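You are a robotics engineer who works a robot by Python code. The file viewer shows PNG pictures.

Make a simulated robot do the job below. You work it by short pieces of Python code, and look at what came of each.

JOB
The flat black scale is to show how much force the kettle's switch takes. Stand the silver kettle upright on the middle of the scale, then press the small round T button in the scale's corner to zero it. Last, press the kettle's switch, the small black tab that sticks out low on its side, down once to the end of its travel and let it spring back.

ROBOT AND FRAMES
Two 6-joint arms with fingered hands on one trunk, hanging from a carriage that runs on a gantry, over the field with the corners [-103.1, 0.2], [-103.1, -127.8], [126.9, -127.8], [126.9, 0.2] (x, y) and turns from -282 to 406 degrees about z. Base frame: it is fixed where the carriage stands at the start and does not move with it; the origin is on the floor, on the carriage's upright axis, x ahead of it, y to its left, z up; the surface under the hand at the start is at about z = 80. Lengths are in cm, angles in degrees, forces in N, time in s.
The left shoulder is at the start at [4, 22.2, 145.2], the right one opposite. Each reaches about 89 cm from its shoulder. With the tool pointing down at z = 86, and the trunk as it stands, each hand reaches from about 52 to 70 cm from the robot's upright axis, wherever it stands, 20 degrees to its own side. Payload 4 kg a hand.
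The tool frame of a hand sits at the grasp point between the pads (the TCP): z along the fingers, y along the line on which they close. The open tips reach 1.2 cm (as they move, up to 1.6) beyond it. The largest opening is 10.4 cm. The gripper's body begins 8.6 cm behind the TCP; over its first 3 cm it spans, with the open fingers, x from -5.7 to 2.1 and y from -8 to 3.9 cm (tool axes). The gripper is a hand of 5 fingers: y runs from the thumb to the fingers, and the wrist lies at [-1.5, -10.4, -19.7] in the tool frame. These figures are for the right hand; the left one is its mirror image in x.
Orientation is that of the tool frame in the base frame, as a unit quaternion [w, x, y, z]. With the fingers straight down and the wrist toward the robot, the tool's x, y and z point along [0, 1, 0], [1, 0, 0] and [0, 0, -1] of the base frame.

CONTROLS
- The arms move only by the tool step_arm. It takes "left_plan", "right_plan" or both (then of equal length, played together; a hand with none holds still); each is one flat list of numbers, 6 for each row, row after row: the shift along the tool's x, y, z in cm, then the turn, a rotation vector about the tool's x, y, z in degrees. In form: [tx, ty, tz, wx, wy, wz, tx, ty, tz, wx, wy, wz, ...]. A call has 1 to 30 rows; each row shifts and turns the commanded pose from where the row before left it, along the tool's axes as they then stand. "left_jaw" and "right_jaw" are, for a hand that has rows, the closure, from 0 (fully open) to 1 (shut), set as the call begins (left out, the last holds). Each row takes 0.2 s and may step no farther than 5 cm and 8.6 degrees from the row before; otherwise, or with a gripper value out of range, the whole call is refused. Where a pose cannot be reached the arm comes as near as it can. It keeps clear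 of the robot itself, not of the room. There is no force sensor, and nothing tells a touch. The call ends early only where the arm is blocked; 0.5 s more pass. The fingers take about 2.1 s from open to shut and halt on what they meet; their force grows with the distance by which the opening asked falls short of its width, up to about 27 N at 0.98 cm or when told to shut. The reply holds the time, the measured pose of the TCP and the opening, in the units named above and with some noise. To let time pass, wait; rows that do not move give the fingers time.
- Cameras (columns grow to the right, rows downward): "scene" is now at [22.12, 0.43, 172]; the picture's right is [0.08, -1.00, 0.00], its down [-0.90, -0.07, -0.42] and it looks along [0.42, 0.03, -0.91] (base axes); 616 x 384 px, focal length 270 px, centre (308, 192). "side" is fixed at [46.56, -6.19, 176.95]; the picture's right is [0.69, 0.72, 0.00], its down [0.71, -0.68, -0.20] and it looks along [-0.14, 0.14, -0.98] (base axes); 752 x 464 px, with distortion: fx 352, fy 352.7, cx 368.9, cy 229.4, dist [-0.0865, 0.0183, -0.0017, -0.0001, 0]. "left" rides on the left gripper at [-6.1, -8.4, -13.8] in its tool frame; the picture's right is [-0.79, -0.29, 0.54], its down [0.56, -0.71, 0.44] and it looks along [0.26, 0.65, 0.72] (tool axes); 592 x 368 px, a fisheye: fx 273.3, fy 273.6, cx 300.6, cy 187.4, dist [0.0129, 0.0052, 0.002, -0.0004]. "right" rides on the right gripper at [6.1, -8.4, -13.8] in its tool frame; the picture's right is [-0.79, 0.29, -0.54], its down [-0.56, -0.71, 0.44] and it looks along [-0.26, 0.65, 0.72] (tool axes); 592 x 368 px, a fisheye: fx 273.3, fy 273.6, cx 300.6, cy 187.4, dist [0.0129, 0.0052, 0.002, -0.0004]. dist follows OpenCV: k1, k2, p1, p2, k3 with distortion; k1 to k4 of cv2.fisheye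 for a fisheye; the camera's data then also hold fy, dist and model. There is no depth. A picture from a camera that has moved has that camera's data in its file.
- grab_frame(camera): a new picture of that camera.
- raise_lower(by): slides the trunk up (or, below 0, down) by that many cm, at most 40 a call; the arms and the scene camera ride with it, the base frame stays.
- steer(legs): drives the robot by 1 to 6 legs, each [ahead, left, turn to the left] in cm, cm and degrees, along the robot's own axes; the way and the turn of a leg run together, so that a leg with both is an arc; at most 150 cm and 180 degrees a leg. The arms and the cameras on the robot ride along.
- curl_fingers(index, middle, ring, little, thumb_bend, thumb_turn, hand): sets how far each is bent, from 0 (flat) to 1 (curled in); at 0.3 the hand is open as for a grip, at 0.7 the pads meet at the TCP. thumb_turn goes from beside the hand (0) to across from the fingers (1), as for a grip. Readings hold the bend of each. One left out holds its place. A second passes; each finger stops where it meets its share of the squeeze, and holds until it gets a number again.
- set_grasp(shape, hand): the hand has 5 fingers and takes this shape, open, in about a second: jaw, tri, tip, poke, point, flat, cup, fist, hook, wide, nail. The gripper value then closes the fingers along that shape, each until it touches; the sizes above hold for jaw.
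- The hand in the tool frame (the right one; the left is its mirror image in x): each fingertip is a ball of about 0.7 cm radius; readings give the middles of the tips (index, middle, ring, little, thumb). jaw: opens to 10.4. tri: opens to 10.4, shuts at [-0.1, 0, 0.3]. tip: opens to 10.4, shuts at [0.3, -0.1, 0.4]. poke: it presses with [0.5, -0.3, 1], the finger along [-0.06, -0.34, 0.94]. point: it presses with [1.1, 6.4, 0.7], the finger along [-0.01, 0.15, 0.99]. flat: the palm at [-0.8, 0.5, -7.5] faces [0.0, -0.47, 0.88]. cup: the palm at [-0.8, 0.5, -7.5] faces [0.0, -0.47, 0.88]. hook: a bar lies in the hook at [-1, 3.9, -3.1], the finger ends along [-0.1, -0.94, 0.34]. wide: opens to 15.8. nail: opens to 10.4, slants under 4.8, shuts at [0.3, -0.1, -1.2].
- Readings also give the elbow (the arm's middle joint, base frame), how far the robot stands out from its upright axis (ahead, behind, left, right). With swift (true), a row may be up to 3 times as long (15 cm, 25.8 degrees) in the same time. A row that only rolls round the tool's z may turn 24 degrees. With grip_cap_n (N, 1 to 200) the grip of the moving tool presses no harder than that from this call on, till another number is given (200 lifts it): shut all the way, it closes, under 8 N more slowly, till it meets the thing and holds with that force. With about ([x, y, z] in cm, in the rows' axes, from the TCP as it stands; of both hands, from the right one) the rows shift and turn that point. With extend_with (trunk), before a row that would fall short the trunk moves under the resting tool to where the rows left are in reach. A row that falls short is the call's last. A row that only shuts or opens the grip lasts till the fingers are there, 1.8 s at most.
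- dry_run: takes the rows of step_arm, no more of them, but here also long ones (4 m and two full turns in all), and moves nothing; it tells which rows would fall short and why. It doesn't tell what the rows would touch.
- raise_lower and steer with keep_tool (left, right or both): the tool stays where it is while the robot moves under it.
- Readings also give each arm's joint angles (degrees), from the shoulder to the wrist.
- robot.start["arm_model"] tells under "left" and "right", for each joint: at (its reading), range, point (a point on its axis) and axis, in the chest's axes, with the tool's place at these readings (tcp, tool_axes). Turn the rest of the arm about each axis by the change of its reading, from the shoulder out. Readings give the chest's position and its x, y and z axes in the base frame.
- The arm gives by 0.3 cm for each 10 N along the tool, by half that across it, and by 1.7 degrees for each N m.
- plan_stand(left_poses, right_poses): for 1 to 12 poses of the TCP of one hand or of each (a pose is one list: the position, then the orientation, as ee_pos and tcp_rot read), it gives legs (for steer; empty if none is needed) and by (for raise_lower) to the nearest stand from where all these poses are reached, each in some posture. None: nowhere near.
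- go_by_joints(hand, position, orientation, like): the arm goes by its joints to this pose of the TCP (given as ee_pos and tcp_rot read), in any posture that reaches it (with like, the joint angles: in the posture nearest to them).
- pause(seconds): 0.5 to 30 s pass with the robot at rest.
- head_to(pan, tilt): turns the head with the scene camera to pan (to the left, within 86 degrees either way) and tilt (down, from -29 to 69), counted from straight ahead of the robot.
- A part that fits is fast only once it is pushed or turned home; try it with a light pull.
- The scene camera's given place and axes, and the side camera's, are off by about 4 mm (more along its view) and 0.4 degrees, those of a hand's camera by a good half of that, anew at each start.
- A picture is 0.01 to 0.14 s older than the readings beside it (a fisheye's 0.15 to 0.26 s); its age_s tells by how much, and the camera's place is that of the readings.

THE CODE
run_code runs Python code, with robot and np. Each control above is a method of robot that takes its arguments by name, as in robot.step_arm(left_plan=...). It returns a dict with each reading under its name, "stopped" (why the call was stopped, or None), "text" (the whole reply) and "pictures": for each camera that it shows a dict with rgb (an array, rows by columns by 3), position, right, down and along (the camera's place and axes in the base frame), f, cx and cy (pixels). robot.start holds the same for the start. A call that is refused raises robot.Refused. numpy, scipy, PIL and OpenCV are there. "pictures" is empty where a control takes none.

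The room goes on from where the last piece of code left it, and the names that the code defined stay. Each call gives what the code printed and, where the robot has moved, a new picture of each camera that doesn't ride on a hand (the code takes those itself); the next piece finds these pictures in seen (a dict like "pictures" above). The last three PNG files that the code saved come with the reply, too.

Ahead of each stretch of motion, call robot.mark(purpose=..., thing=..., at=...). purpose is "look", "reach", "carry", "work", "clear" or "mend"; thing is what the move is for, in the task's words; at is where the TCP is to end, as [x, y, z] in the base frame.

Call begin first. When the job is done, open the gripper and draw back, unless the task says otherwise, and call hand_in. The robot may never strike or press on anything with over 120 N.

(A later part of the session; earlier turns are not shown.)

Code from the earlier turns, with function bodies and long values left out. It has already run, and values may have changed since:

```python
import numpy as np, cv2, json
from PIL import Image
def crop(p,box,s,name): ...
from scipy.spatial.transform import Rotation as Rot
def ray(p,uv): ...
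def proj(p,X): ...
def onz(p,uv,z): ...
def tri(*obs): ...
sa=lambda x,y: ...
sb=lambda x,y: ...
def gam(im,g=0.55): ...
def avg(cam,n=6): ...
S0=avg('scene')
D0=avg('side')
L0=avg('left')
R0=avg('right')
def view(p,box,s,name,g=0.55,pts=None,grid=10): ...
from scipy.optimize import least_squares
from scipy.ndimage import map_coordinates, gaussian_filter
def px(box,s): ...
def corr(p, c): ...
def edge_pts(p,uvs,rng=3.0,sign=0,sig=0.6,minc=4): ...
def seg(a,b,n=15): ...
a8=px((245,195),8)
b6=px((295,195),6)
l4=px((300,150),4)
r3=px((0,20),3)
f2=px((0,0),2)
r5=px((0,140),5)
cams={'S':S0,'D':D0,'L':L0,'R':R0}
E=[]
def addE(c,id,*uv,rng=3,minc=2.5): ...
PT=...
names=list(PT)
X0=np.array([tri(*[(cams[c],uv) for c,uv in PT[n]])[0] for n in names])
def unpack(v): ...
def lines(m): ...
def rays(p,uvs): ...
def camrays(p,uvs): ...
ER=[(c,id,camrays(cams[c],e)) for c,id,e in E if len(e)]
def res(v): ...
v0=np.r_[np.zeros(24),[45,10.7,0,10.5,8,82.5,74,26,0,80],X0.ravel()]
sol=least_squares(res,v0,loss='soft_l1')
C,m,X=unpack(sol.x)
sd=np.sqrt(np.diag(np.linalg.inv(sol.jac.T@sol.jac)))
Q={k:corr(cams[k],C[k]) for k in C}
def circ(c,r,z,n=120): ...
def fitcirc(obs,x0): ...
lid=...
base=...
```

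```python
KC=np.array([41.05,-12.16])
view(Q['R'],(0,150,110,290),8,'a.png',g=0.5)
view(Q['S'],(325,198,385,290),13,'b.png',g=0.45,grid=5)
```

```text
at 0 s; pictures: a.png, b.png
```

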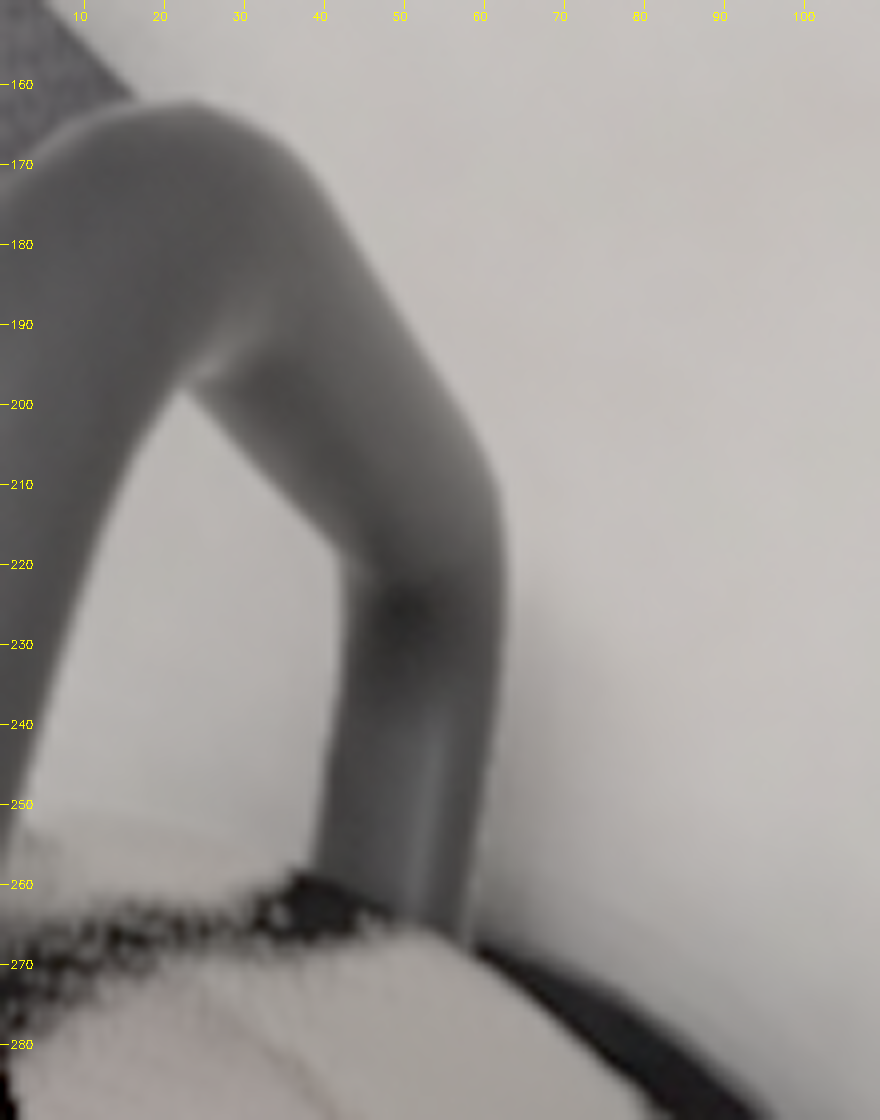

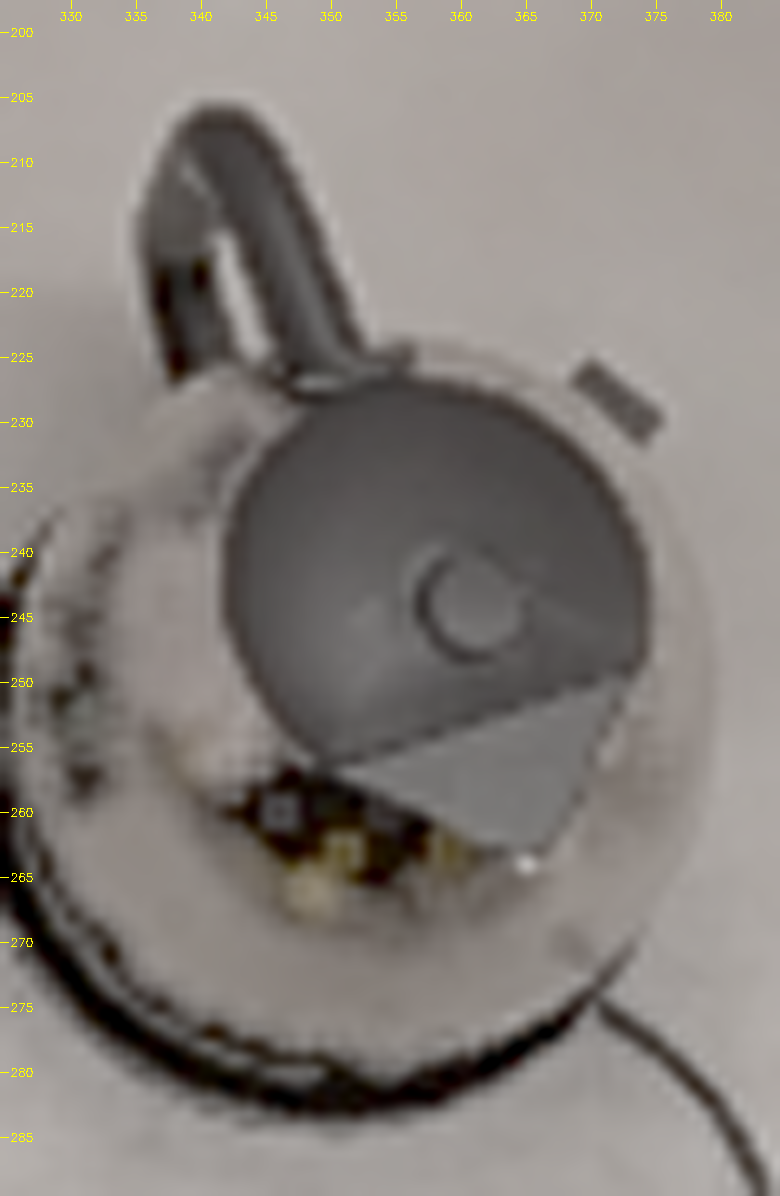

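```python
ha=np.radians(22.5); hd=np.array([np.cos(ha),np.sin(ha),0]); hn=np.array([-hd[1],hd[0],0])
def onplane(p,uv,c=None,d_=None):
    c=KC if c is None else c; d_=hd if d_ is None else d_; n=np.array([-d_[1],d_[0],0])
    o,d=ray(p,uv); X=o+d*((np.r_[c,0]-o)@n)/(d@n); return np.array([(X-np.r_[c,0])@d_,X[2]])
r8=px((0,150),8); s13=px((325,198),13)
for p in [(0,450),(60,310),(130,235),(200,230),(260,270),(320,370),(380,460),(420,540),(422,620),(412,750),(395,890)]: print('R',p,onplane(Q['R'],r8(*p)))
for p in [(325,350),(280,250),(235,150),(205,145),(178,210),(180,270),(203,360)]: print('S',p,onplane(Q['S'],s13(*p)))
# body silhouette: minimal radius of rays from the axis as function of z -> envelope
import matplotlib; matplotlib.use('Agg'); import matplotlib.pyplot as plt
fig,ax=plt.subplots(figsize=(8,9))
sil=[('S',s13(*p)) for p in [(716,660),(700,540),(640,440),(520,365),(420,340),(700,800),(650,920),(215,368),(130,440),(60,520)]]+[('D',b6(*p)) for p in [(33,620),(60,520),(120,460),(200,430),(70,745),(140,805),(200,830)]]+[('R',r5(*p)) for p in [(270,637),(340,690),(400,745),(460,815),(520,920),(560,1020),(580,1130)]]
zs=np.linspace(80,103,100)
for c,uv in sil:
    X=np.array([onz(Q[c],uv,z) for z in zs]); ax.plot(np.hypot(*(X[:,:2]-KC).T),zs,{'S':'r','D':'g','R':'b'}[c],lw=.6)
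H=np.array([onplane(Q['R'],r8(*p)) for p in [(0,450),(60,310),(130,235),(200,230),(260,270),(320,370),(380,460),(420,540),(422,620),(412,750),(395,890)]]); ax.plot(*H.T,'ko-')
ax.set_aspect('equal');ax.set_xlim(0,16);ax.grid();plt.savefig('a.png')
```

```text
R (0, 450) [ 9.21 97.91]
R (60, 310) [10.37 97.85]
R (130, 235) [11.31 97.27]
R (200, 230) [11.97 96.15]
R (260, 270) [12.35 94.71]
R (320, 370) [12.39 92.52]
R (380, 460) [12.48 90.06]
R (420, 540) [12.36 87.97]
R (422, 620) [11.7  87.04]
R (412, 750) [10.37 86.07]
R (395, 890) [ 8.79 85.39]
S (325, 350) [ 5.78 98.8 ]
S (280, 250) [ 8.34 98.45]
S (235, 150) [10.99 98.09]
S (205, 145) [12.11 95.64]
S (178, 210) [12.36 90.57]
S (180, 270) [11.54 88.31]
S (203, 360) [ 9.5  86.99]
Traceback (most recent call last):
  File "code8", line 10, in <module>
    import matplotlib; matplotlib.use('Agg'); import matplotlib.pyplot as plt
    ^^^^^^^^^^^^^^^^^
ModuleNotFoundError: No module named 'matplotlib'
at 0 s; pictures: none, as the robot has not moved
```

```python
im=np.full((1000,800,3),255,np.uint8)
T=lambda r,z:(int(r*40+40),int((104-z)*40))
for r in range(0,17): cv2.line(im,T(r,80),T(r,104),(220,220,220)); cv2.putText(im,str(r),T(r,79.5),0,.4,(0,0,0))
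for z in range(80,104): cv2.line(im,T(0,z),T(16,z),(220,220,220)); cv2.putText(im,str(z),T(-.9,z),0,.4,(0,0,0))
sil=[('S',s13(*p)) for p in [(716,660),(700,540),(640,440),(520,365),(420,340),(700,800),(650,920),(215,368),(130,440),(60,520)]]+[('D',b6(*p)) for p in [(33,620),(60,520),(120,460),(200,430),(70,745),(140,805),(200,830)]]+[('R',r5(*p)) for p in [(270,637),(340,690),(400,745),(460,815),(520,920),(560,1020),(580,1130)]]
zs=np.linspace(80,103,60)
for c,uv in sil:
    X=np.array([onz(Q[c],uv,z) for z in zs]); rr=np.hypot(*(X[:,:2]-KC).T)
    cv2.polylines(im,[np.array([T(a,b) for a,b in zip(rr,zs)])],False,{'S':(255,0,0),'D':(0,160,0),'R':(0,0,255)}[c],1,cv2.LINE_AA)
H=np.array([onplane(Q['R'],r8(*p)) for p in [(0,450),(60,310),(130,235),(200,230),(260,270),(320,370),(380,460),(420,540),(422,620),(412,750),(395,890)]])
cv2.polylines(im,[np.array([T(*h) for h in H])],False,(0,0,0),3)
Image.fromarray(im).save('a.png')
# handle width
for a,b in [((245,445),(380,260)),((340,640),(507,640))]:
    print(np.degrees(np.arccos(ray(Q['R'],r8(*a))[1]@ray(Q['R'],r8(*b))[1])))
print(np.linalg.norm(onz(Q['D'],b6(440,700),98.3)-onz(Q['D'],b6(418,752),98.3)))
print(robot.dry_run.__doc__, robot.step_arm.__doc__)
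print([a for a in dir(robot) if not a.startswith('_')])
```

```text
5.284523660948304
4.134747327463024
2.021176145162462
None None
['Refused', 'start']
at 0 s; pictures: a.png
```

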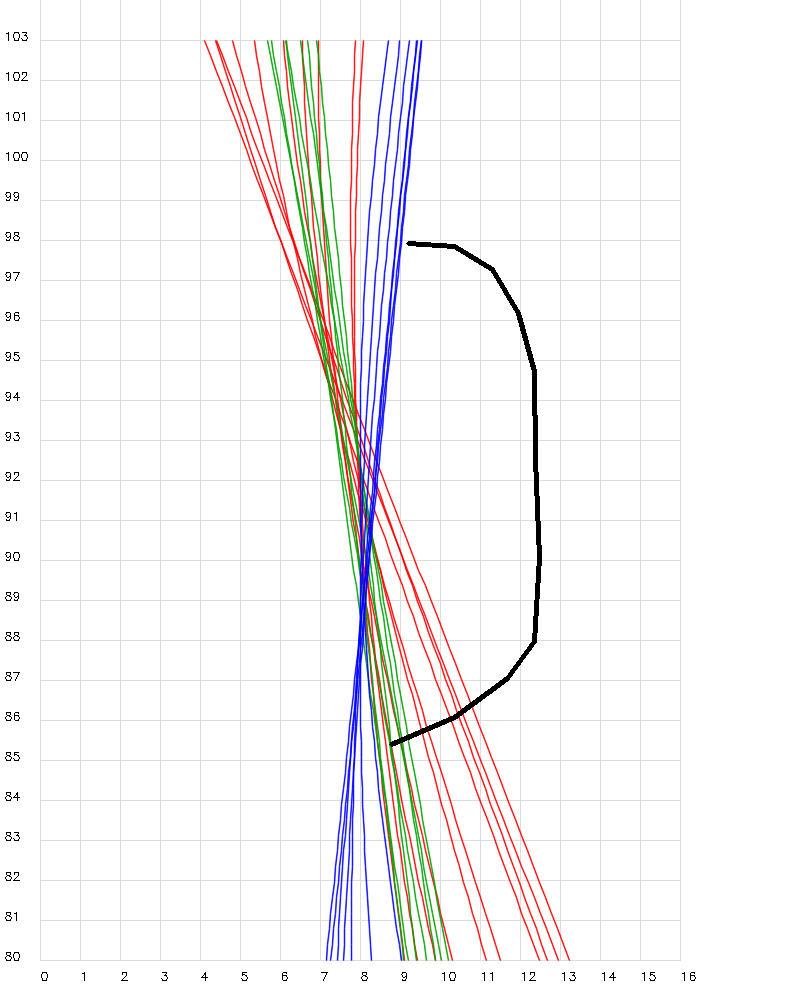

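```python
print('partition end',tri((Q['S'],f2(137,642)),(Q['D'],f2(936,92))))
print('stripe',tri((Q['S'],f2(262,652)),(Q['D'],f2(862,163))), tri((Q['S'],f2(598,683)),(Q['D'],f2(612,383))),tri((Q['S'],f2(697,693)),(Q['D'],f2(543,433))))
print('switch',tri((Q['S'],f2(30,187)),(Q['D'],f2(1458,118))))
print('door floor',onz(Q['S'],f2(445,185),0),onz(Q['D'],f2(1105,482),0))
print('monitor foot',onz(Q['S'],f2(447,739),77),onz(Q['S'],f2(600,752),77),onz(Q['D'],f2(686,263),77),onz(Q['D'],f2(580,358),77))
for z in (100,105,110,115): print('mon',z,onz(Q['D'],f2(343,258),z),onz(Q['D'],f2(620,35),z))
print('mon low',onz(Q['D'],f2(466,365),85))
AM=robot.start['arm_model']
def fk(h,q,full=False):
    a=AM[h]; Rm=np.eye(3); t=np.zeros(3); pts=[]
    for i in range(7):
        ax=np.array(a['axis'][i]); p=np.array(a['point'][i]); pts.append(Rm@p+t)
        if i==2: continue
        Ri=Rot.from_rotvec(ax/np.linalg.norm(ax)*np.radians(q[i]-a['at'][i])).as_matrix()
        t=t+Rm@(p-Ri@p); Rm=Rm@Ri
    pos=Rm@np.array(a['tcp'])+t; Rt=Rm@np.array(a['tool_axes']).T
    return (pos,Rt,np.array(pts)) if full else (pos,Rt)
idx=[0,1,3,4,5,6]
def ik(h,pos,Rt,stand,q0=None):
    x,y,hd_,z=stand; Rb=Rot.from_euler('z',hd_,degrees=True).as_matrix(); c=np.array([x,y,z])
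    p=Rb.T@(np.array(pos)-c); Rr=Rb.T@Rt
    q=np.array(AM[h]['at'] if q0 is None else q0,float); rg=np.array(AM[h]['range'])[idx]
    def f(v):
        qq=q.copy();qq[idx]=v;a,b=fk(h,qq); return np.r_[a-p,Rot.from_matrix(b@Rr.T).as_rotvec()*30]
    s=least_squares(f,np.clip(q[idx],rg[:,0]+.1,rg[:,1]-.1),bounds=(rg[:,0],rg[:,1])); q[idx]=s.x
    pts=fk(h,q,True)[2]@Rb.T+c
    return q,np.linalg.norm(s.fun),pts
def dirv(a): return np.array([np.cos(np.radians(a)),np.sin(np.radians(a)),0])
def graspL(axis,hang,beta=33,hy=1.3,hz=-5.6,zc=92.4,back=0):
    z=dirv(hang+180+beta); x=np.array([0,0,-1.]); y=np.cross(z,x); Rt=np.c_[x,y,z]
    H=np.r_[axis,zc]+(12.4+back)*dirv(hang)
    return H-Rt@np.array([1.8,hy,hz]),Rt
for stand in [(0,0,0,145.2),(8,0,0,145.2),(12,0,0,145.2),(15,0,0,145.2),(15,0,0,150),(10,0,-15,145.2)]:
    print(stand); q=None
    for nm,(p,Rt) in [('pre',graspL(KC,22.5,back=7)),('grasp',graspL(KC,22.5)),('place',graspL([44.8,10.9],22.5,zc=91.9)),('out',graspL([44.8,10.9],22.5,zc=91.9,back=7))]:
        q,e,pts=ik('left',p,Rt,stand,q); print('  ',nm,p,q.round(0),round(e,2),'elb',pts[3].round(0),'wr',pts[5].round(0))
```

```text
partition end (array([15.77, 64.  , 91.08]), [0.41, 0.41])
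stripe (array([15.7 , 48.73, 88.57]), [0.01, 0.01]) (array([15.42,  1.74, 88.11]), [0.25, 0.25]) (array([16.06, -9.98, 94.18]), [0.74, 0.74])
switch (array([ 62.25,  69.48, 126.11]), [0.11, 0.11])
door floor [187.65  85.04   0.  ] [92.73 83.55  0.  ]
monitor foot [ 5.61 23.96 77.  ] [ 5.73  1.09 77.  ] [ 4.97 23.5  77.  ] [ 5.19  1.6  77.  ]
mon 100 [-15.4 -12.7 100. ] [-15.42  32.74 100.  ]
mon 105 [-11.36 -12.27 105.  ] [-11.38  30.21 105.  ]
mon 110 [ -7.32 -11.84 110.  ] [ -7.34  27.68 110.  ]
mon 115 [ -3.28 -11.42 115.  ] [ -3.3   25.15 115.  ]
mon low [ -1.85 -11.12  85.  ]
(0, 0, 0, 145.2)
   pre [54.73 -8.61 94.2 ] [ 40.  -7.   0.  22.  86. -74. -28.] 6.84 elb [ 28.  18. 121.] wr [51. 14. 99.]
   grasp [ 48.26 -11.29  94.2 ] [ 37. -10.   0.  22.  87. -75. -32.] 3.59 elb [ 27.  17. 120.] wr [48. 11. 96.]
   place [52.01 11.77 93.7 ] [ 39.  10.   0.  22.  93. -90. -30.] 5.98 elb [ 28.  28. 121.] wr [49. 33. 98.]
   out [58.48 14.45 93.7 ] [ 42.  11.   0.  22.  92. -87. -27.] 10.01 elb [ 29.  29. 122.] wr [ 52.  35. 101.]
(8, 0, 0, 145.2)
   pre [54.73 -8.61 94.2 ] [ 36.  -7.   0.  22.  88. -78. -33.] 2.48 elb [ 34.  18. 119.] wr [55. 14. 95.]
   grasp [ 48.26 -11.29  94.2 ] [ 38. -10.   0.   8.  90. -78. -44.] 0.0 elb [ 35.  16. 120.] wr [51. 11. 93.]
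   place [52.01 11.77 93.7 ] [ 34.  10.   0.  22.  95. -96. -34.] 1.77 elb [ 33.  29. 119.] wr [53. 34. 94.]
   out [58.48 14.45 93.7 ] [ 38.  12.   0.  22.  94. -93. -31.] 5.55 elb [ 35.  30. 120.] wr [56. 36. 97.]
(12, 0, 0, 145.2)
   pre [54.73 -8.61 94.2 ] [ 33.  -8.   0.  22.  88. -80. -35.] 0.46 elb [ 37.  18. 118.] wr [57. 14. 93.]
   grasp [ 48.26 -11.29  94.2 ] [ 38. -10.   0.   2.  92. -80. -50.] 1.42 elb [ 39.  16. 120.] wr [52. 11. 91.]
   place [52.01 11.77 93.7 ] [ 35.  10.   0.  13.  94. -98. -41.] 0.0 elb [ 38.  29. 119.] wr [55. 34. 92.]
   out [58.48 14.45 93.7 ] [ 35.  13.   0.  22.  95. -96. -33.] 3.44 elb [ 38.  30. 120.] wr [58. 36. 95.]
(15, 0, 0, 145.2)
   pre [54.73 -8.61 94.2 ] [ 20.  -8.   0.  44.  85. -82. -26.] 0.0 elb [ 34.  17. 114.] wr [57. 14. 93.]
   grasp [ 48.26 -11.29  94.2 ] [  6. -13.   0.  63.  79. -82. -21.] 0.0 elb [ 25.  15. 112.] wr [51. 11. 93.]
   place [52.01 11.77 93.7 ] [ 15.  12.   0.  49. 100. -96. -25.] 0.0 elb [ 31.  29. 114.] wr [55. 34. 92.]
   out [58.48 14.45 93.7 ] [ 33.  13.   0.  22.  96. -98. -35.] 1.93 elb [ 40.  30. 119.] wr [60. 36. 94.]
(15, 0, 0, 150)
   pre [54.73 -8.61 94.2 ] [ 29.  -7.   0.  22.  88. -79. -40.] 2.15 elb [ 38.  18. 122.] wr [56. 14. 95.]
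   grasp [ 48.26 -11.29  94.2 ] [ 29. -10.   0.  12.  90. -79. -50.] 0.0 elb [ 38.  16. 122.] wr [51. 11. 93.]
   place [52.01 11.77 93.7 ] [ 27.  10.   0.  22.  95. -96. -41.] 1.68 elb [ 37.  29. 121.] wr [53. 34. 94.]
   out [58.48 14.45 93.7 ] [ 31.  12.   0.  22.  94. -94. -37.] 4.96 elb [ 39.  30. 123.] wr [57. 36. 97.]
(10, 0, -15, 145.2)
   pre [54.73 -8.61 94.2 ] [ 18.   4.   0.  48. 100. -77. -24.] 0.0 elb [ 33.  19. 114.] wr [57. 14. 93.]
   grasp [ 48.26 -11.29  94.2 ] [  5.  -1.   0.  66.  95. -73. -19.] 0.0 elb [ 26.  18. 111.] wr [51. 11. 93.]
   place [52.01 11.77 93.7 ] [ 11.  23.   0.  47. 116. -90. -28.] 0.0 elb [ 32.  31. 115.] wr [55. 34. 92.]
   out [58.48 14.45 93.7 ] [ 29.  24.   0.  21. 109. -97. -36.] 1.99 elb [ 40.  30. 119.] wr [60. 36. 94.]
at 0 s; pictures: none, as the robot has not moved
```

```python
def chest_z(uv):
    o,d=ray(Q['D'],uv); return o+d*(9.4-o[0])/d[0]
print('chest low edge',chest_z(f2(312,242)),chest_z(f2(540,60)))
def pressR(tip,psi,off=(1.1,6.4,.7),lean=0):
    y=dirv(psi); z=np.array([0,0,-1.]); x=np.cross(y,z); Rt=np.c_[x,y,z]@Rot.from_euler('x',lean,degrees=True).as_matrix()
    return np.array(tip)-Rt@np.array(off),Rt
qL0=[15,0,0,55,85,-82,-25]
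for stand in [(10,0,-10,145.2),(12,0,-12,145.2),(10,0,-10,140),(6,0,-12,140),(12,0,0,140)]:
    print(stand)
    for nm,(p,Rt) in [('pre',graspL(KC,22.5,back=6)),('grasp',graspL(KC,22.5)),('place',graspL([44.8,10.9],37,zc=91.9)),('out',graspL([44.8,10.9],37,zc=91.9,back=7))]:
        q,e,pts=ik('left',p,Rt,stand,qL0); print('  ',nm,q.round(0),round(e,2),'elb',pts[3].round(0),'wr',pts[5].round(0))
    for nm,(p,Rt) in [('T',pressR([35.7,5.2,82],68)),('Tup',pressR([35.7,5.2,88],68)),('tab',pressR([55.2,6.4,83.5],68))]:
        q,e,pts=ik('right',p,Rt,stand,[10,0,0,90,40,-70,0]); print('  ',nm,q.round(0),round(e,2),'elb',pts[3].round(0),'wr',pts[5].round(0))
```

```text
chest low edge [  9.4  -10.67 133.88] [  9.4   10.05 133.78]
(10, 0, -10, 145.2)
   pre [ 22.  -1.   0.  43.  95. -78. -26.] 0.0 elb [ 33.  18. 114.] wr [56. 13. 93.]
   grasp [  9.  -4.   0.  61.  90. -76. -20.] 0.0 elb [ 26.  17. 112.] wr [51. 11. 93.]
   place [  3.  23.   0.  59. 122. -77. -27.] 0.0 elb [ 25.  34. 114.] wr [48. 36. 92.]
   out [ 26.  24.   0.  20. 116. -91. -38.] 0.16 elb [ 37.  32. 118.] wr [54. 40. 92.]
   T [-18. -23.   0.  94.  22. -74. -92.] 5.17 elb [  5.  -8. 114.] wr [ 32. -17.  99.]
   Tup [-20. -23.   0. 106.  24. -85. -89.] 7.37 elb [  4.  -8. 114.] wr [ 32. -19. 104.]
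   tab [ 17. -23.   0.  58.  19. -67. -80.] 3.56 elb [ 24. -11. 116.] wr [ 53. -14. 102.]
(12, 0, -12, 145.2)
   pre [ 14.   0.   0.  55.  96. -77. -22.] 0.0 elb [ 32.  19. 113.] wr [56. 13. 93.]
   grasp [  4.  -4.   0.  68.  91. -75. -19.] 0.0 elb [ 25.  18. 111.] wr [51. 11. 93.]
   place [ -3.  25.   0.  64. 126. -75. -28.] 0.0 elb [ 25.  35. 114.] wr [48. 36. 92.]
   out [ 12.  27.   0.  41. 124. -85. -32.] 0.0 elb [ 33.  34. 116.] wr [54. 40. 92.]
   T [-21. -23.   0.  95.  23. -75. -95.] 5.71 elb [  6.  -8. 115.] wr [ 32. -18.  99.]
   Tup [-23. -23.   0. 107.  25. -85. -92.] 7.93 elb [  5.  -7. 115.] wr [ 32. -20. 104.]
   tab [ 14. -23.   0.  59.  20. -68. -82.] 4.84 elb [ 25. -12. 115.] wr [ 53. -15. 101.]
(10, 0, -10, 140)
   pre [ 13.  -1.   0.  67.  91. -77. -10.] 0.0 elb [ 28.  19. 107.] wr [56. 13. 93.]
   grasp [  3.  -6.   0.  79.  86. -77.  -8.] 0.0 elb [ 22.  17. 106.] wr [51. 11. 93.]
   place [ -4.  27.   0.  77. 124. -70. -17.] 0.0 elb [ 21.  37. 109.] wr [48. 36. 92.]
   out [  8.  29.   0.  59. 124. -79. -19.] 0.0 elb [ 28.  36. 111.] wr [54. 40. 92.]
   T [-20. -23.   0. 104.  24. -83. -89.] 7.09 elb [  4.  -8. 109.] wr [ 32. -19.  98.]
   Tup [-21. -23.   0. 116.  26. -94. -85.] 9.04 elb [  4.  -8. 109.] wr [ 32. -21. 103.]
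   tab [ 15. -23.   0.  69.  20. -77. -77.] 5.47 elb [ 23. -11. 110.] wr [ 53. -16. 101.]
(6, 0, -12, 140)
   pre [ 20.   2.   0.  57.  95. -77. -13.] 0.0 elb [ 29.  19. 109.] wr [56. 13. 93.]
   grasp [  9.  -3.   0.  72.  90. -75.  -9.] 0.0 elb [ 23.  18. 107.] wr [51. 11. 93.]
   place [  1.  28.   0.  70. 125. -72. -18.] 0.0 elb [ 21.  36. 110.] wr [48. 36. 92.]
   out [ 16.  29.   0.  47. 123. -82. -22.] 0.0 elb [ 29.  35. 112.] wr [54. 40. 92.]
   T [-12. -23.   0.  97.  23. -84. -88.] 7.4 elb [  4.  -9. 108.] wr [ 33. -19.  98.]
   Tup [-13. -23.   0. 108.  25. -95. -83.] 9.38 elb [  4.  -9. 108.] wr [ 33. -22. 103.]
   tab [ 26. -23.   0.  53.  21. -71. -77.] 5.24 elb [ 24. -13. 113.] wr [ 54. -15. 101.]
(12, 0, 0, 140)
   pre [ 16. -10.   0.  61.  82. -83. -12.] 0.0 elb [ 28.  16. 108.] wr [56. 13. 93.]
   grasp [  5. -14.   0.  74.  77. -84. -10.] 0.0 elb [ 22.  14. 107.] wr [51. 11. 93.]
   place [  2.  18.   0.  76. 111. -78. -12.] 0.0 elb [ 20.  33. 107.] wr [48. 36. 92.]
   out [ 16.  20.   0.  56. 111. -84. -16.] 0.0 elb [ 28.  34. 110.] wr [54. 40. 92.]
   T [-28. -23.   0. 112.  22. -78. -84.] 4.92 elb [  4.  -9. 111.] wr [ 33. -17. 100.]
   Tup [-29. -23.   0. 123.  24. -89. -80.] 6.78 elb [  3.  -9. 111.] wr [ 33. -19. 105.]
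   tab [  4. -23.   0.  88.  14. -79. -70.] 1.94 elb [ 21.  -9. 109.] wr [ 52. -12. 103.]
at 0 s; pictures: none, as the robot has not moved
```

```python
import itertools,time
t0=time.time(); out=[]
for x,hh,z in itertools.product((10,14),(0,6,12,18),(138,145.2,152)):
    stand=(x,0,hh,z); ok=True; el=[];j2=[]
    for p,Rt in [graspL(KC,22.5,back=6),graspL(KC,22.5),graspL([44.8,10.9],37,zc=91.9,back=7)]:
        q,e,pts=ik('left',p,Rt,stand,qL0); el.append(round(q[3]) if e<.05 else -1); j2.append(round(q[1]))
    s=''
    for psi in (55,70,82):
        q,e,pts=ik('right',*pressR([35.7,5.2,86],psi),stand,[10,0,0,90,40,-70,0]); s+=f' | {psi}: e{e:.1f} j2 {q[1]:.0f} j6 {q[5]:.0f} elb {pts[3].round(0)}'
    print(stand,el,min(j2),s)
print(time.time()-t0)
```

```text
(10, 0, 0, 138) [62, 76, 58] -15  | 55: e8.0 j2 -23 j6 -80 elb [  0.  -9. 109.] | 70: e6.3 j2 -23 j6 -91 elb [  4.  -9. 108.] | 82: e5.5 j2 -23 j6 -99 elb [  7.  -9. 107.]
(10, 0, 0, 145.2) [-1, 47, -1] -11  | 55: e5.6 j2 -23 j6 -67 elb [  1.  -9. 116.] | 70: e4.1 j2 -23 j6 -78 elb [  4.  -9. 115.] | 82: e3.2 j2 -23 j6 -86 elb [  7.  -9. 114.]
(10, 0, 0, 152) [-1, -1, -1] -10  | 55: e3.1 j2 -23 j6 -55 elb [  3.  -9. 122.] | 70: e1.6 j2 -23 j6 -66 elb [  5.  -9. 121.] | 82: e0.7 j2 -23 j6 -73 elb [  8.  -9. 121.]
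(10, 0, 6, 138) [52, 69, 50] -19  | 55: e6.8 j2 -23 j6 -77 elb [ -0. -10. 110.] | 70: e4.9 j2 -23 j6 -88 elb [  3. -10. 108.] | 82: e3.8 j2 -23 j6 -96 elb [  6.  -9. 107.]
(10, 0, 6, 145.2) [-1, 31, -1] -15  | 55: e4.5 j2 -23 j6 -64 elb [  1. -10. 117.] | 70: e2.7 j2 -23 j6 -75 elb [  4. -10. 115.] | 82: e1.7 j2 -23 j6 -83 elb [  6.  -9. 115.]
(10, 0, 6, 152) [-1, -1, -1] -14  | 55: e2.0 j2 -23 j6 -52 elb [  2. -10. 123.] | 70: e0.2 j2 -23 j6 -63 elb [  5.  -9. 122.] | 82: e0.0 j2 -21 j6 -71 elb [  8. -10. 121.]
(10, 0, 12, 138) [38, -1, 35] -23  | 55: e5.7 j2 -23 j6 -73 elb [ -0. -11. 111.] | 70: e3.6 j2 -23 j6 -84 elb [  3. -11. 109.] | 82: e2.3 j2 -23 j6 -93 elb [  6. -10. 108.]
(10, 0, 12, 145.2) [-1, -1, -1] -19  | 55: e3.5 j2 -23 j6 -60 elb [  0. -11. 118.] | 70: e1.4 j2 -23 j6 -71 elb [  3. -11. 116.] | 82: e0.2 j2 -23 j6 -80 elb [  6. -10. 115.]
(10, 0, 12, 152) [-1, -1, -1] -17  | 55: e1.0 j2 -23 j6 -48 elb [  2. -11. 123.] | 70: e0.0 j2 -21 j6 -60 elb [  5. -12. 122.] | 82: e0.0 j2 -18 j6 -68 elb [  7. -13. 120.]
(10, 0, 18, 138) [-1, -1, -1] -23  | 55: e4.7 j2 -23 j6 -69 elb [ -1. -13. 112.] | 70: e2.4 j2 -23 j6 -80 elb [  2. -12. 110.] | 82: e0.9 j2 -23 j6 -89 elb [  5. -11. 109.]
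(10, 0, 18, 145.2) [-1, -1, -1] -23  | 55: e2.5 j2 -23 j6 -56 elb [  0. -12. 118.] | 70: e0.3 j2 -23 j6 -67 elb [  3. -12. 117.] | 82: e0.0 j2 -19 j6 -76 elb [  5. -13. 115.]
(10, 0, 18, 152) [-1, -1, -1] -21  | 55: e0.1 j2 -23 j6 -44 elb [  2. -12. 124.] | 70: e0.0 j2 -18 j6 -56 elb [  5. -14. 122.] | 82: e0.0 j2 -15 j6 -65 elb [  7. -15. 120.]
(14, 0, 0, 138) [73, 84, 69] -16  | 55: e8.3 j2 -23 j6 -78 elb [  0.  -9. 111.] | 70: e6.9 j2 -23 j6 -89 elb [  4.  -9. 109.] | 82: e6.2 j2 -23 j6 -98 elb [  7.  -9. 108.]
(14, 0, 0, 145.2) [43, 61, 31] -13  | 55: e6.0 j2 -23 j6 -65 elb [  2.  -9. 118.] | 70: e4.6 j2 -23 j6 -77 elb [  5.  -9. 116.] | 82: e3.9 j2 -23 j6 -85 elb [  8.  -9. 115.]
(14, 0, 0, 152) [-1, -1, -1] -10  | 55: e3.4 j2 -23 j6 -54 elb [  4.  -9. 124.] | 70: e2.1 j2 -23 j6 -65 elb [  6.  -9. 122.] | 82: e1.4 j2 -23 j6 -73 elb [  9.  -9. 121.]
(14, 0, 6, 138) [67, 78, 64] -21  | 55: e7.4 j2 -23 j6 -74 elb [  0. -10. 112.] | 70: e5.7 j2 -23 j6 -86 elb [  4. -10. 110.] | 82: e4.7 j2 -23 j6 -95 elb [  7. -10. 109.]
(14, 0, 6, 145.2) [-1, 53, -1] -16  | 55: e5.1 j2 -23 j6 -62 elb [  2. -10. 119.] | 70: e3.5 j2 -23 j6 -73 elb [  4. -10. 117.] | 82: e2.6 j2 -23 j6 -82 elb [  7. -10. 116.]
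(14, 0, 6, 152) [-1, -1, -1] -14  | 55: e2.6 j2 -23 j6 -50 elb [  3. -10. 124.] | 70: e1.0 j2 -23 j6 -61 elb [  6. -10. 123.] | 82: e0.1 j2 -23 j6 -70 elb [  8.  -9. 122.]
(14, 0, 12, 138) [58, -1, 57] -23  | 55: e6.5 j2 -23 j6 -70 elb [  0. -12. 113.] | 70: e4.6 j2 -23 j6 -82 elb [  3. -11. 111.] | 82: e3.4 j2 -23 j6 -91 elb [  6. -11. 109.]
(14, 0, 12, 145.2) [-1, 42, -1] -20  | 55: e4.3 j2 -23 j6 -58 elb [  2. -12. 119.] | 70: e2.4 j2 -23 j6 -69 elb [  4. -11. 118.] | 82: e1.3 j2 -23 j6 -78 elb [  7. -11. 116.]
(14, 0, 12, 152) [-1, -1, -1] -17  | 55: e1.8 j2 -23 j6 -46 elb [  3. -11. 125.] | 70: e0.0 j2 -23 j6 -58 elb [  6. -11. 124.] | 82: e0.0 j2 -20 j6 -67 elb [  8. -12. 122.]
(14, 0, 18, 138) [-1, -1, 46] -23  | 55: e5.8 j2 -23 j6 -65 elb [  0. -14. 114.] | 70: e3.6 j2 -23 j6 -77 elb [  3. -13. 112.] | 82: e2.3 j2 -23 j6 -87 elb [  6. -12. 110.]
(14, 0, 18, 145.2) [-1, -1, -1] -22  | 55: e3.6 j2 -23 j6 -53 elb [  2. -13. 120.] | 70: e1.5 j2 -23 j6 -65 elb [  4. -13. 119.] | 82: e0.2 j2 -23 j6 -74 elb [  6. -12. 117.]
(14, 0, 18, 152) [-1, -1, -1] -21  | 55: e1.1 j2 -23 j6 -42 elb [  4. -13. 126.] | 70: e0.0 j2 -21 j6 -54 elb [  6. -13. 124.] | 82: e0.0 j2 -17 j6 -63 elb [  8. -14. 122.]
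5.5388593673706055
at 0 s; pictures: none, as the robot has not moved
```

```python
pg,Rg=graspL(KC,22.5)
robot.mark(purpose='reach',thing='silver kettle',at=[float(v) for v in pg.round(1)])
r=robot.steer(legs=[[14,0,0]]); print(r['text'])
r=robot.set_grasp(shape='hook',hand='left'); print(r['text'])
last=r
L1=avg('left',4); view(L1,(0,0,592,368),2,'a.png',grid=50,g=0.7)
```

```text
time: 1.6
left_ee_pos: [71.37, 24.43, 102.55]
left_tcp_rot: [0.0, 0.706, 0.709, 0.0]
left_opening: 10.38
left_shape: jaw
left_bend: [0.3, 0.3, 0.3, 0.3, 0.3, 0.98]
left_fingertips: [[-1.03, 5.84, 0.28], [0.97, 5.97, 0.44], [3.06, 5.98, -0.06], [5.48, 5.49, -1.82], [0.0, -5.85, 0.22]]
left_joint angles: [17.4, -4.3, 0.0, 95.0, -4.2, -75.4, -0.4]
left_elbow: [31.04, 19.6, 113.33]
right_ee_pos: [71.7, -25.01, 100.01]
right_tcp_rot: [0.0, 0.707, 0.708, 0.001]
right_opening: 10.35
right_shape: jaw
right_bend: [0.3, 0.3, 0.3, 0.3, 0.3, 0.98]
right_fingertips: [[1.11, 5.78, 0.29], [-1.07, 5.87, 0.4], [-3.13, 5.93, 0.01], [-5.51, 5.53, -1.83], [-0.01, -5.89, 0.24]]
right_joint angles: [16.8, -3.0, 0.0, 91.0, -3.0, -70.8, 0.0]
right_elbow: [30.87, -20.52, 113.21]
trunk travel left (down, up): [-62.5, 17.5]
robot x, y, heading: [13.98, 0.61, 0.2]
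stands out: [65.2, 9.4, 30.7, 31.4]
chest position: [14.14, -0.1, 145.29]
chest axes: [[1.0, 0.0015, 0.0002], [-0.0015, 1.0, 0.0], [-0.0002, 0.0, 1.0]]
head pan, tilt: [4.6, 64.9]
time: 3.2
left_ee_pos: [71.4, 24.42, 102.54]
left_tcp_rot: [0.0, 0.706, 0.709, 0.0]
left_opening: 4.01
left_shape: hook
left_bend: [0.56, 0.48, 0.56, 0.64, 0.74, 0.13]
left_fingertips: [[-0.97, 3.53, -1.5], [1.02, 4.15, -0.86], [2.92, 3.33, -1.45], [4.8, 2.32, -2.9], [-4.96, 4.94, -4.2]]
left_joint angles: [17.4, -4.3, 0.0, 95.0, -4.2, -75.4, -0.4]
left_elbow: [31.04, 19.6, 113.33]
right_ee_pos: [71.73, -25.01, 99.99]
right_tcp_rot: [0.0, 0.707, 0.708, 0.001]
right_opening: 10.35
right_shape: jaw
right_bend: [0.3, 0.3, 0.3, 0.3, 0.3, 0.98]
right_fingertips: [[1.11, 5.78, 0.29], [-1.07, 5.87, 0.4], [-3.13, 5.93, 0.01], [-5.51, 5.53, -1.83], [-0.01, -5.89, 0.24]]
right_joint angles: [16.8, -3.0, 0.0, 90.9, -3.0, -70.8, -0.1]
right_elbow: [30.96, -20.53, 113.43]
trunk travel left (down, up): [-62.5, 17.5]
robot x, y, heading: [14.38, 0.12, 0.2]
stands out: [65.2, 9.4, 30.8, 31.4]
chest position: [14.18, -0.1, 145.29]
chest axes: [[1.0, 0.0015, 0.0], [-0.0015, 1.0, 0.0], [0.0, 0.0, 1.0]]
head pan, tilt: [4.6, 64.9]
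at 3 s; pictures: scene, side, a.png
```

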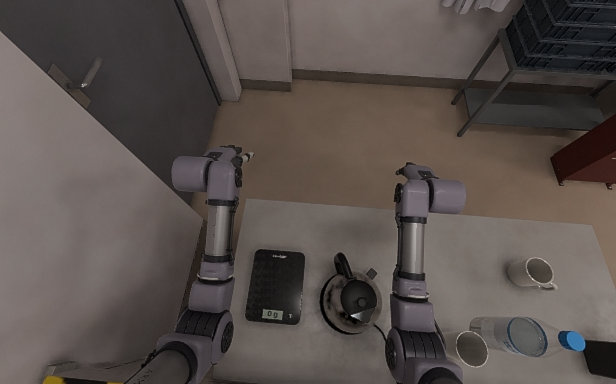

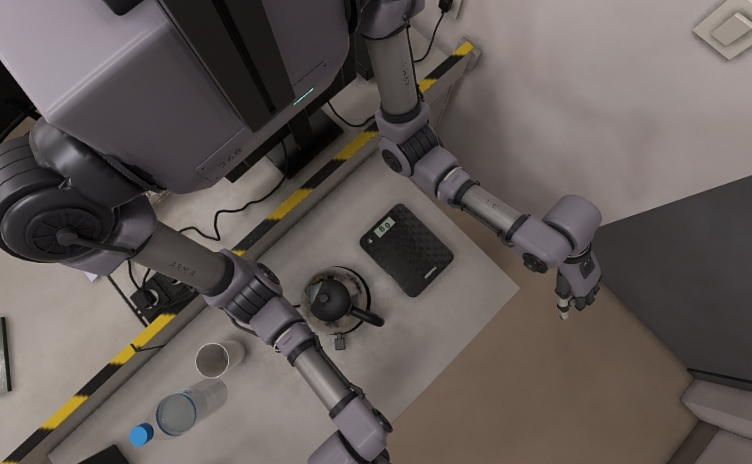

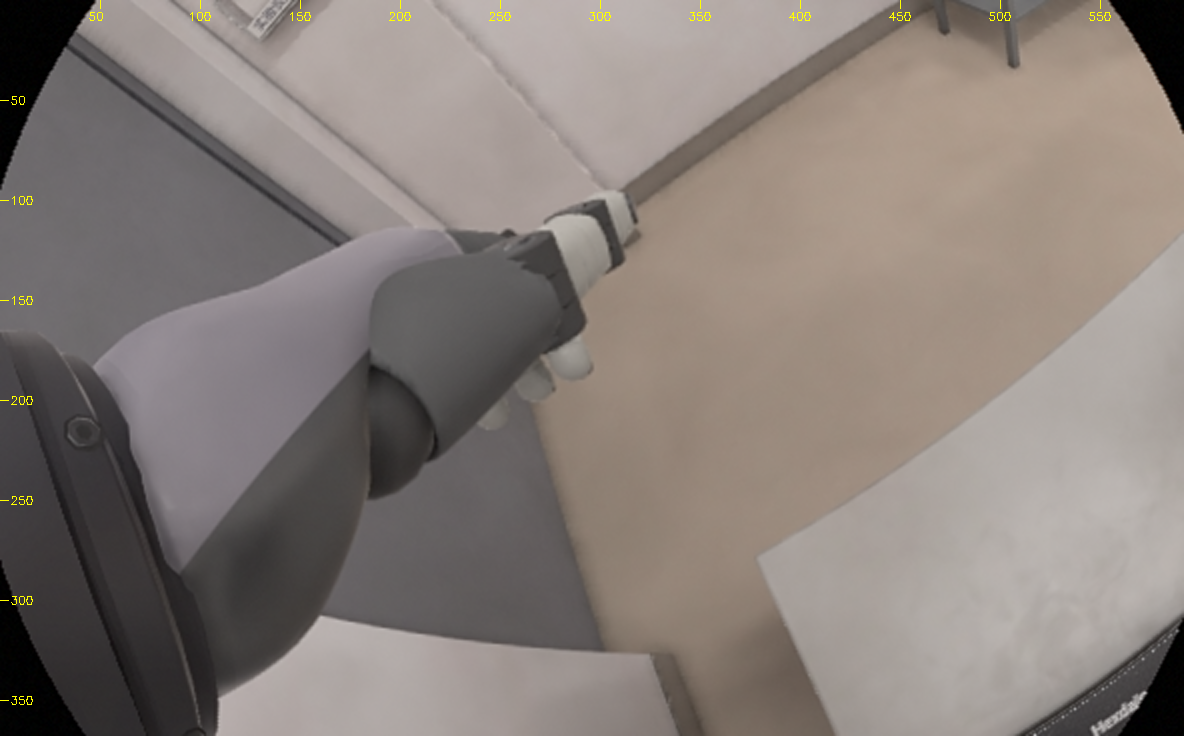

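```python
from scipy.spatial.transform import Slerp
def q2R(q): return Rot.from_quat([q[1],q[2],q[3],q[0]]).as_matrix()
def pose(r,h): return np.array(r[h+'_ee_pos'],float),q2R(r[h+'_tcp_rot'])
CMD={h:pose(last,h) for h in ('left','right')}
def rows(start,path):
    p,Rm=start; out=[]
    for p2,R2 in path:
        out+=list(Rm.T@(p2-p))+list(np.degrees(Rot.from_matrix(Rm.T@R2).as_rotvec())); p,Rm=p2,R2
    return [float(v) for v in out]
def steps(start,path):
    a=np.array(rows(start,path)).reshape(-1,6); return np.linalg.norm(a[:,:3],axis=1),np.linalg.norm(a[:,3:],axis=1)
def ease(n,a=0.25):
    v=np.minimum(1,np.minimum((np.arange(n)+.7)/(a*n),(n-np.arange(n)-.3)/(a*n))); return np.cumsum(v)/v.sum()
def interp(A,B,n,about=(0,0,0),via=None,e=True):
    ab=np.array(about,float); a=A[0]+A[1]@ab; b=B[0]+B[1]@ab
    sl=Slerp([0,1],Rot.from_matrix([A[1],B[1]])); out=[]
    for t in (ease(n) if e else np.arange(1,n+1)/n):
        t=min(t,1.); Rm=sl(t).as_matrix()
        c=a+(b-a)*t if via is None else (1-t)**2*a+2*t*(1-t)*np.array(via)+t*t*b
        out.append((c-Rm@ab,Rm))
    return out
def sn(x,s,n): return np.array([x,0.5+.88*s-.47*n,-7.5+.47*s+.88*n])
HY,HZ=sn(0,1.2,1.2)[1:]
def gL(axis,hang,back=0,z=93.8,beta=33,ds=0):
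    zz=dirv(hang+180+beta); x=np.array([0,0,-1.]); y=np.cross(zz,x); Rt=np.c_[x,y,zz]
    H=np.r_[axis,z]+(12.4+back)*dirv(hang)
    return H-Rt@sn(0,1.2+ds,1.2),Rt
tips=np.array(last['left_fingertips'])
sph=[]
for t,ms in zip(tips[:4],(2.3,2.7,2.2,1.0)):
    mcp=sn(t[0],ms,-.9); pip=sn(t[0],ms+4.3,.3)
    for a,b in ((mcp,pip),(pip,t)):
        for k in np.linspace(0,1,4): sph.append((*(a+(b-a)*k),.85))
for x in (-.7,2,4.6):
    for s in (-6,-4,-2,0,2): sph.append((*sn(x,s,-1.5),1.5))
for k in np.linspace(0,1,6): sph.append((*(np.array([-2,-3.5,-9.5])*(1-k)+tips[4]*k),1.5-.7*k))
sph+=[(1.5,-10.4,-19.7,5),(1.5,-7,-15,4),(-6.1,-8.4,-13.8,2.5)]
SPH=np.array(sph)
prof=np.array([(7.9,82.5),(8.0,88),(7.6,92),(7.0,95),(5.9,98),(4.5,100),(1.2,102.5),(0,102.6)])
HP=np.array([(5,98.6),(8.3,98.3),(10.37,97.85),(11.31,97.27),(11.97,96.15),(12.35,94.71),(12.45,90.06),(12.36,87.97),(11.7,87.04),(10.37,86.07),(8,85.3)])
def dens(P,n=8): return np.vstack([np.linspace(a,b,n) for a,b in zip(P[:-1],P[1:])])
def clear(po,S,axis,hang,dz=0):
    W=S[:,:3]@po[1].T+po[0]; rr=np.hypot(*(W[:,:2]-axis).T); pd=dens(prof,20)
    db=np.min(np.hypot(rr[:,None]-pd[:,0],W[:,2:3]-dz-pd[:,1]),1)*np.where((rr<np.interp(W[:,2]-dz,prof[:,1],prof[:,0])),-1,1)-S[:,3]
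    h=dens(HP); H3=np.r_[axis,dz]+h[:,:1]*dirv(hang)+h[:,1:]*np.array([0,0,1])
    dh=np.min(np.linalg.norm(W[:,None]-H3,axis=2),1)-1-S[:,3]
    return round(db.min(),1),round(dh.min(),1),round((W[:,2]-S[:,3]).min(),1)
def standof(r): 
    c=r['chest position']; a=r['chest axes'][0]; return (c[0],c[1],np.degrees(np.arctan2(a[1],a[0])),c[2])
pre=gL(KC,22.5,back=8,ds=-.3)
path=interp(CMD['left'],pre,20,about=(1.5,-6,-13))
print(steps(CMD['left'],path))
q=np.array(last['left_joint angles'])
for po in path+[gL(KC,22.5,back=b,ds=-.3*b/8) for b in (6,4,2,1,0)]:
    q,e,pts=ik('left',*po,standof(last),q); print(po[0],q.round(0),round(e,2),clear(po,SPH,KC,22.5))
print(robot.dry_run(left_plan=rows(CMD['left'],path+[gL(KC,22.5)]))['text'])
```

```text
(array([0.47, 1.13, 1.77, 2.39, 2.97, 3.06, 2.96, 2.85, 2.74, 2.61, 2.48,
       2.35, 2.2 , 2.06, 1.9 , 1.65, 1.2 , 0.82, 0.49, 0.2 ]), array([0.86, 2.1 , 3.34, 4.57, 5.81, 6.18, 6.18, 6.18, 6.18, 6.18, 6.18,
       6.18, 6.18, 6.18, 6.18, 5.81, 4.57, 3.34, 2.1 , 0.86]))
[ 71.27  24.03 102.33] [ 17.  -4.   0.  95.  -4. -75.  -0.] 0.0 (np.float64(33.9), np.float64(30.6), np.float64(102.3))
[ 70.96  23.07 101.82] [ 17.  -5.   0.  95.  -2. -75.  -0.] 0.0 (np.float64(33.4), np.float64(30.1), np.float64(101.7))
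[ 70.46  21.56 101.05] [ 16.  -5.   0.  95.   1. -76.   0.] 0.0 (np.float64(32.6), np.float64(29.3), np.float64(100.8))
[ 69.75  19.5  100.06] [ 15.  -6.   0.  95.   4. -76.   0.] 0.0 (np.float64(31.5), np.float64(28.3), np.float64(99.7))
[68.82 16.92 98.94] [ 14.  -6.   0.  94.   9. -76.   1.] 0.0 (np.float64(30.2), np.float64(27.0), np.float64(98.4))
[67.79 14.23 97.89] [ 14.  -7.   0.  93.  15. -76.   1.] 0.0 (np.float64(28.9), np.float64(25.7), np.float64(97.0))
[66.75 11.6  96.99] [ 13.  -7.   0.  92.  20. -76.   1.] 0.0 (np.float64(27.6), np.float64(24.0), np.float64(95.7))
[65.69  9.07 96.23] [ 12.  -8.   0.  90.  26. -76.   0.] 0.0 (np.float64(26.4), np.float64(21.4), np.float64(94.6))
[64.61  6.63 95.6 ] [ 12.  -8.   0.  88.  32. -76.  -0.] 0.0 (np.float64(24.7), np.float64(18.9), np.float64(93.6))
[63.54  4.3  95.1 ] [ 12.  -8.   0.  86.  38. -75.  -1.] 0.0 (np.float64(22.5), np.float64(16.6), np.float64(92.6))
[62.47  2.1  94.7 ] [ 12.  -8.   0.  83.  44. -75.  -3.] 0.0 (np.float64(20.4), np.float64(14.5), np.float64(91.7))
[61.4   0.03 94.4 ] [ 12.  -8.   0.  79.  50. -75.  -5.] 0.0 (np.float64(18.5), np.float64(12.5), np.float64(90.9))
[60.36 -1.9  94.18] [ 13.  -8.   0.  75.  57. -75.  -7.] 0.0 (np.float64(16.8), np.float64(10.7), np.float64(90.2))
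[59.34 -3.68 94.03] [ 14.  -8.   0.  70.  63. -75. -10.] 0.0 (np.float64(15.2), np.float64(9.2), np.float64(89.6))
[58.35 -5.3  93.93] [ 16.  -8.   0.  63.  70. -76. -14.] 0.0 (np.float64(13.7), np.float64(7.9), np.float64(89.1))
[57.46 -6.69 93.87] [ 19.  -8.   0.  55.  76. -77. -19.] 0.0 (np.float64(12.3), np.float64(6.8), np.float64(88.7))
[56.78 -7.68 93.84] [ 22.  -8.   0.  46.  81. -78. -23.] 0.0 (np.float64(11.2), np.float64(6.1), np.float64(88.4))
[56.3  -8.35 93.82] [ 26.  -8.   0.  36.  85. -79. -29.] 0.0 (np.float64(10.5), np.float64(5.5), np.float64(88.1))
[56.01 -8.74 93.81] [ 32.  -8.   0.  22.  88. -80. -36.] 0.1 (np.float64(10.1), np.float64(5.2), np.float64(87.6))
[55.89 -8.9  93.8 ] [ 32.  -8.   0.  22.  88. -80. -36.] 0.31 (np.float64(10.0), np.float64(5.1), np.float64(87.3))
[54.  -9.6 93.8] [ 39.  -8.   0.   6.  91. -80. -46.] 0.0 (np.float64(8.0), np.float64(3.3), np.float64(87.3))
[ 52.12 -10.3   93.8 ] [ 39.  -9.   0.   2.  92. -80. -49.] 0.49 (np.float64(6.1), np.float64(1.8), np.float64(87.3))
[ 50.24 -11.    93.8 ] [ 38. -10.   0.   2.  92. -80. -50.] 1.23 (np.float64(4.2), np.float64(1.0), np.float64(87.3))
[ 49.3  -11.35  93.8 ] [ 37. -10.   0.   2.  92. -80. -51.] 1.58 (np.float64(3.2), np.float64(0.5), np.float64(87.3))
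[ 48.36 -11.7   93.8 ] [ 36. -11.   0.   2.  92. -80. -52.] 1.92 (np.float64(2.2), np.float64(-0.4), np.float64(87.3))
left hand would fall short: row 21 (row 21: the arm would meet the robot's body; short by 2.5 cm and 0.0 degrees; another posture of the arm reaches the last pose; with extend_with the robot looks for a place from which the rows are in reach)
left fingertips at the last pose, as now bent (base frame): [[51.9, -12.3, 94.8], [52.0, -13.2, 92.9], [51.6, -12.1, 91.0], [51.8, -10.5, 89.1], [54.6, -10.9, 98.8]]
at 3 s; pictures: scene, side
```

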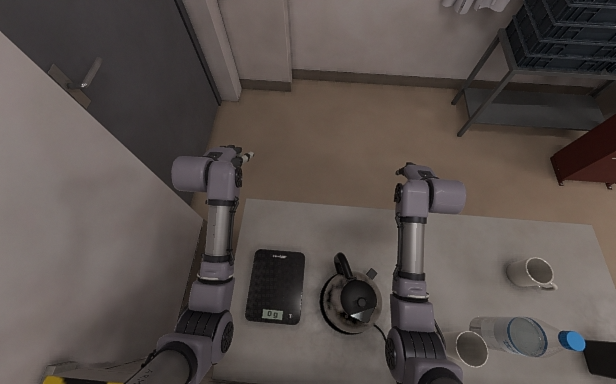

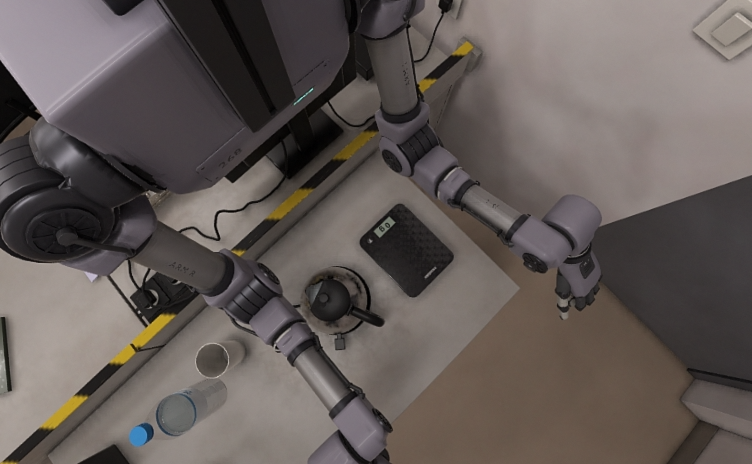

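```python
pre=gL(KC,22.5,back=5.5,ds=-.3,beta=36)
path=interp(CMD['left'],pre,20,about=(1.5,-6,-13))
G=gL(KC,22.5)
rest=interp(pre,G,4,e=False)
PC=np.array([44.9,10.9])
more=[gL(KC,22.5,z=97),gL(PC,35,z=97),gL(PC,35,z=93.2),gL(PC,35,z=93.2,back=4,beta=38)]
q=np.array(last['left_joint angles'])
for po in path[10:]+rest+more:
    q,e,pts=ik('left',*po,standof(last),q); print(po[0],q.round(0),round(e,2),[float(c) for c in clear(po,SPH,KC,22.5)])
print(robot.dry_run(left_plan=rows(CMD['left'],path+rest+more))['text'])
```

```text
[61.32  1.52 94.75] [  8.  -9.   0.  87.  42. -74.  -2.] 0.0 [19.3, 13.3, 91.8]
[60.13 -0.63 94.45] [  8.  -9.   0.  84.  49. -74.  -4.] 0.0 [17.2, 11.2, 90.9]
[58.96 -2.64 94.22] [  9. -10.   0.  80.  55. -74.  -6.] 0.0 [15.3, 9.2, 90.2]
[57.8  -4.5  94.06] [  9. -10.   0.  75.  61. -74.  -9.] 0.0 [13.6, 7.6, 89.6]
[56.68 -6.21 93.96] [ 10. -10.   0.  70.  68. -74. -12.] 0.0 [11.9, 6.2, 89.1]
[55.65 -7.68 93.89] [ 12. -10.   0.  63.  74. -75. -16.] 0.0 [10.3, 5.0, 88.7]
[54.87 -8.74 93.85] [ 14. -10.   0.  57.  79. -76. -20.] 0.0 [9.2, 4.1, 88.5]
[54.31 -9.46 93.82] [ 16. -10.   0.  51.  82. -77. -23.] 0.0 [8.5, 3.5, 88.1]
[53.96 -9.89 93.81] [ 18. -10.   0.  47.  85. -78. -25.] 0.0 [8.0, 3.2, 87.6]
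[ 53.82 -10.06  93.8 ] [ 19. -10.   0.  45.  86. -78. -27.] 0.0 [7.8, 3.1, 87.3]
[ 52.46 -10.47  93.8 ] [ 16. -10.   0.  49.  84. -79. -25.] 0.0 [6.4, 2.1, 87.3]
[ 51.09 -10.88  93.8 ] [ 13. -11.   0.  53.  83. -80. -24.] 0.0 [5.0, 1.3, 87.3]
[ 49.72 -11.29  93.8 ] [ 11. -12.   0.  56.  81. -80. -23.] 0.0 [3.6, 0.8, 87.3]
[ 48.36 -11.7   93.8 ] [  9. -13.   0.  58.  80. -81. -23.] 0.0 [2.2, -0.4, 87.3]
[ 48.36 -11.7   97.  ] [  4. -14.   0.  71.  77. -83. -15.] 0.0 [2.5, 0.2, 90.5]
[51.94 12.93 97.  ] [  2.  16.   0.  72. 110. -81. -15.] 0.0 [20.5, 18.1, 90.5]
[51.94 12.93 93.2 ] [  8.  15.   0.  57. 108. -84. -24.] 0.0 [20.1, 18.1, 86.7]
[55.67 14.97 93.2 ] [ 13.  16.   0.  49. 111. -83. -27.] 0.0 [24.2, 21.3, 86.7]
left hand would fall short: row 23, 24, 25 (row 23: the arm would meet the robot's body; short by 1.2 cm and 1.0 degrees; another posture of the arm reaches the last pose; with extend_with the robot looks for a place from which the rows are in reach)
left fingertips at the last pose, as now bent (base frame): [[59.3, 15.5, 94.1], [59.7, 14.7, 92.2], [59.0, 15.6, 90.3], [58.7, 17.2, 88.4], [61.5, 17.7, 98.1]]
at 3 s; pictures: scene, side
```

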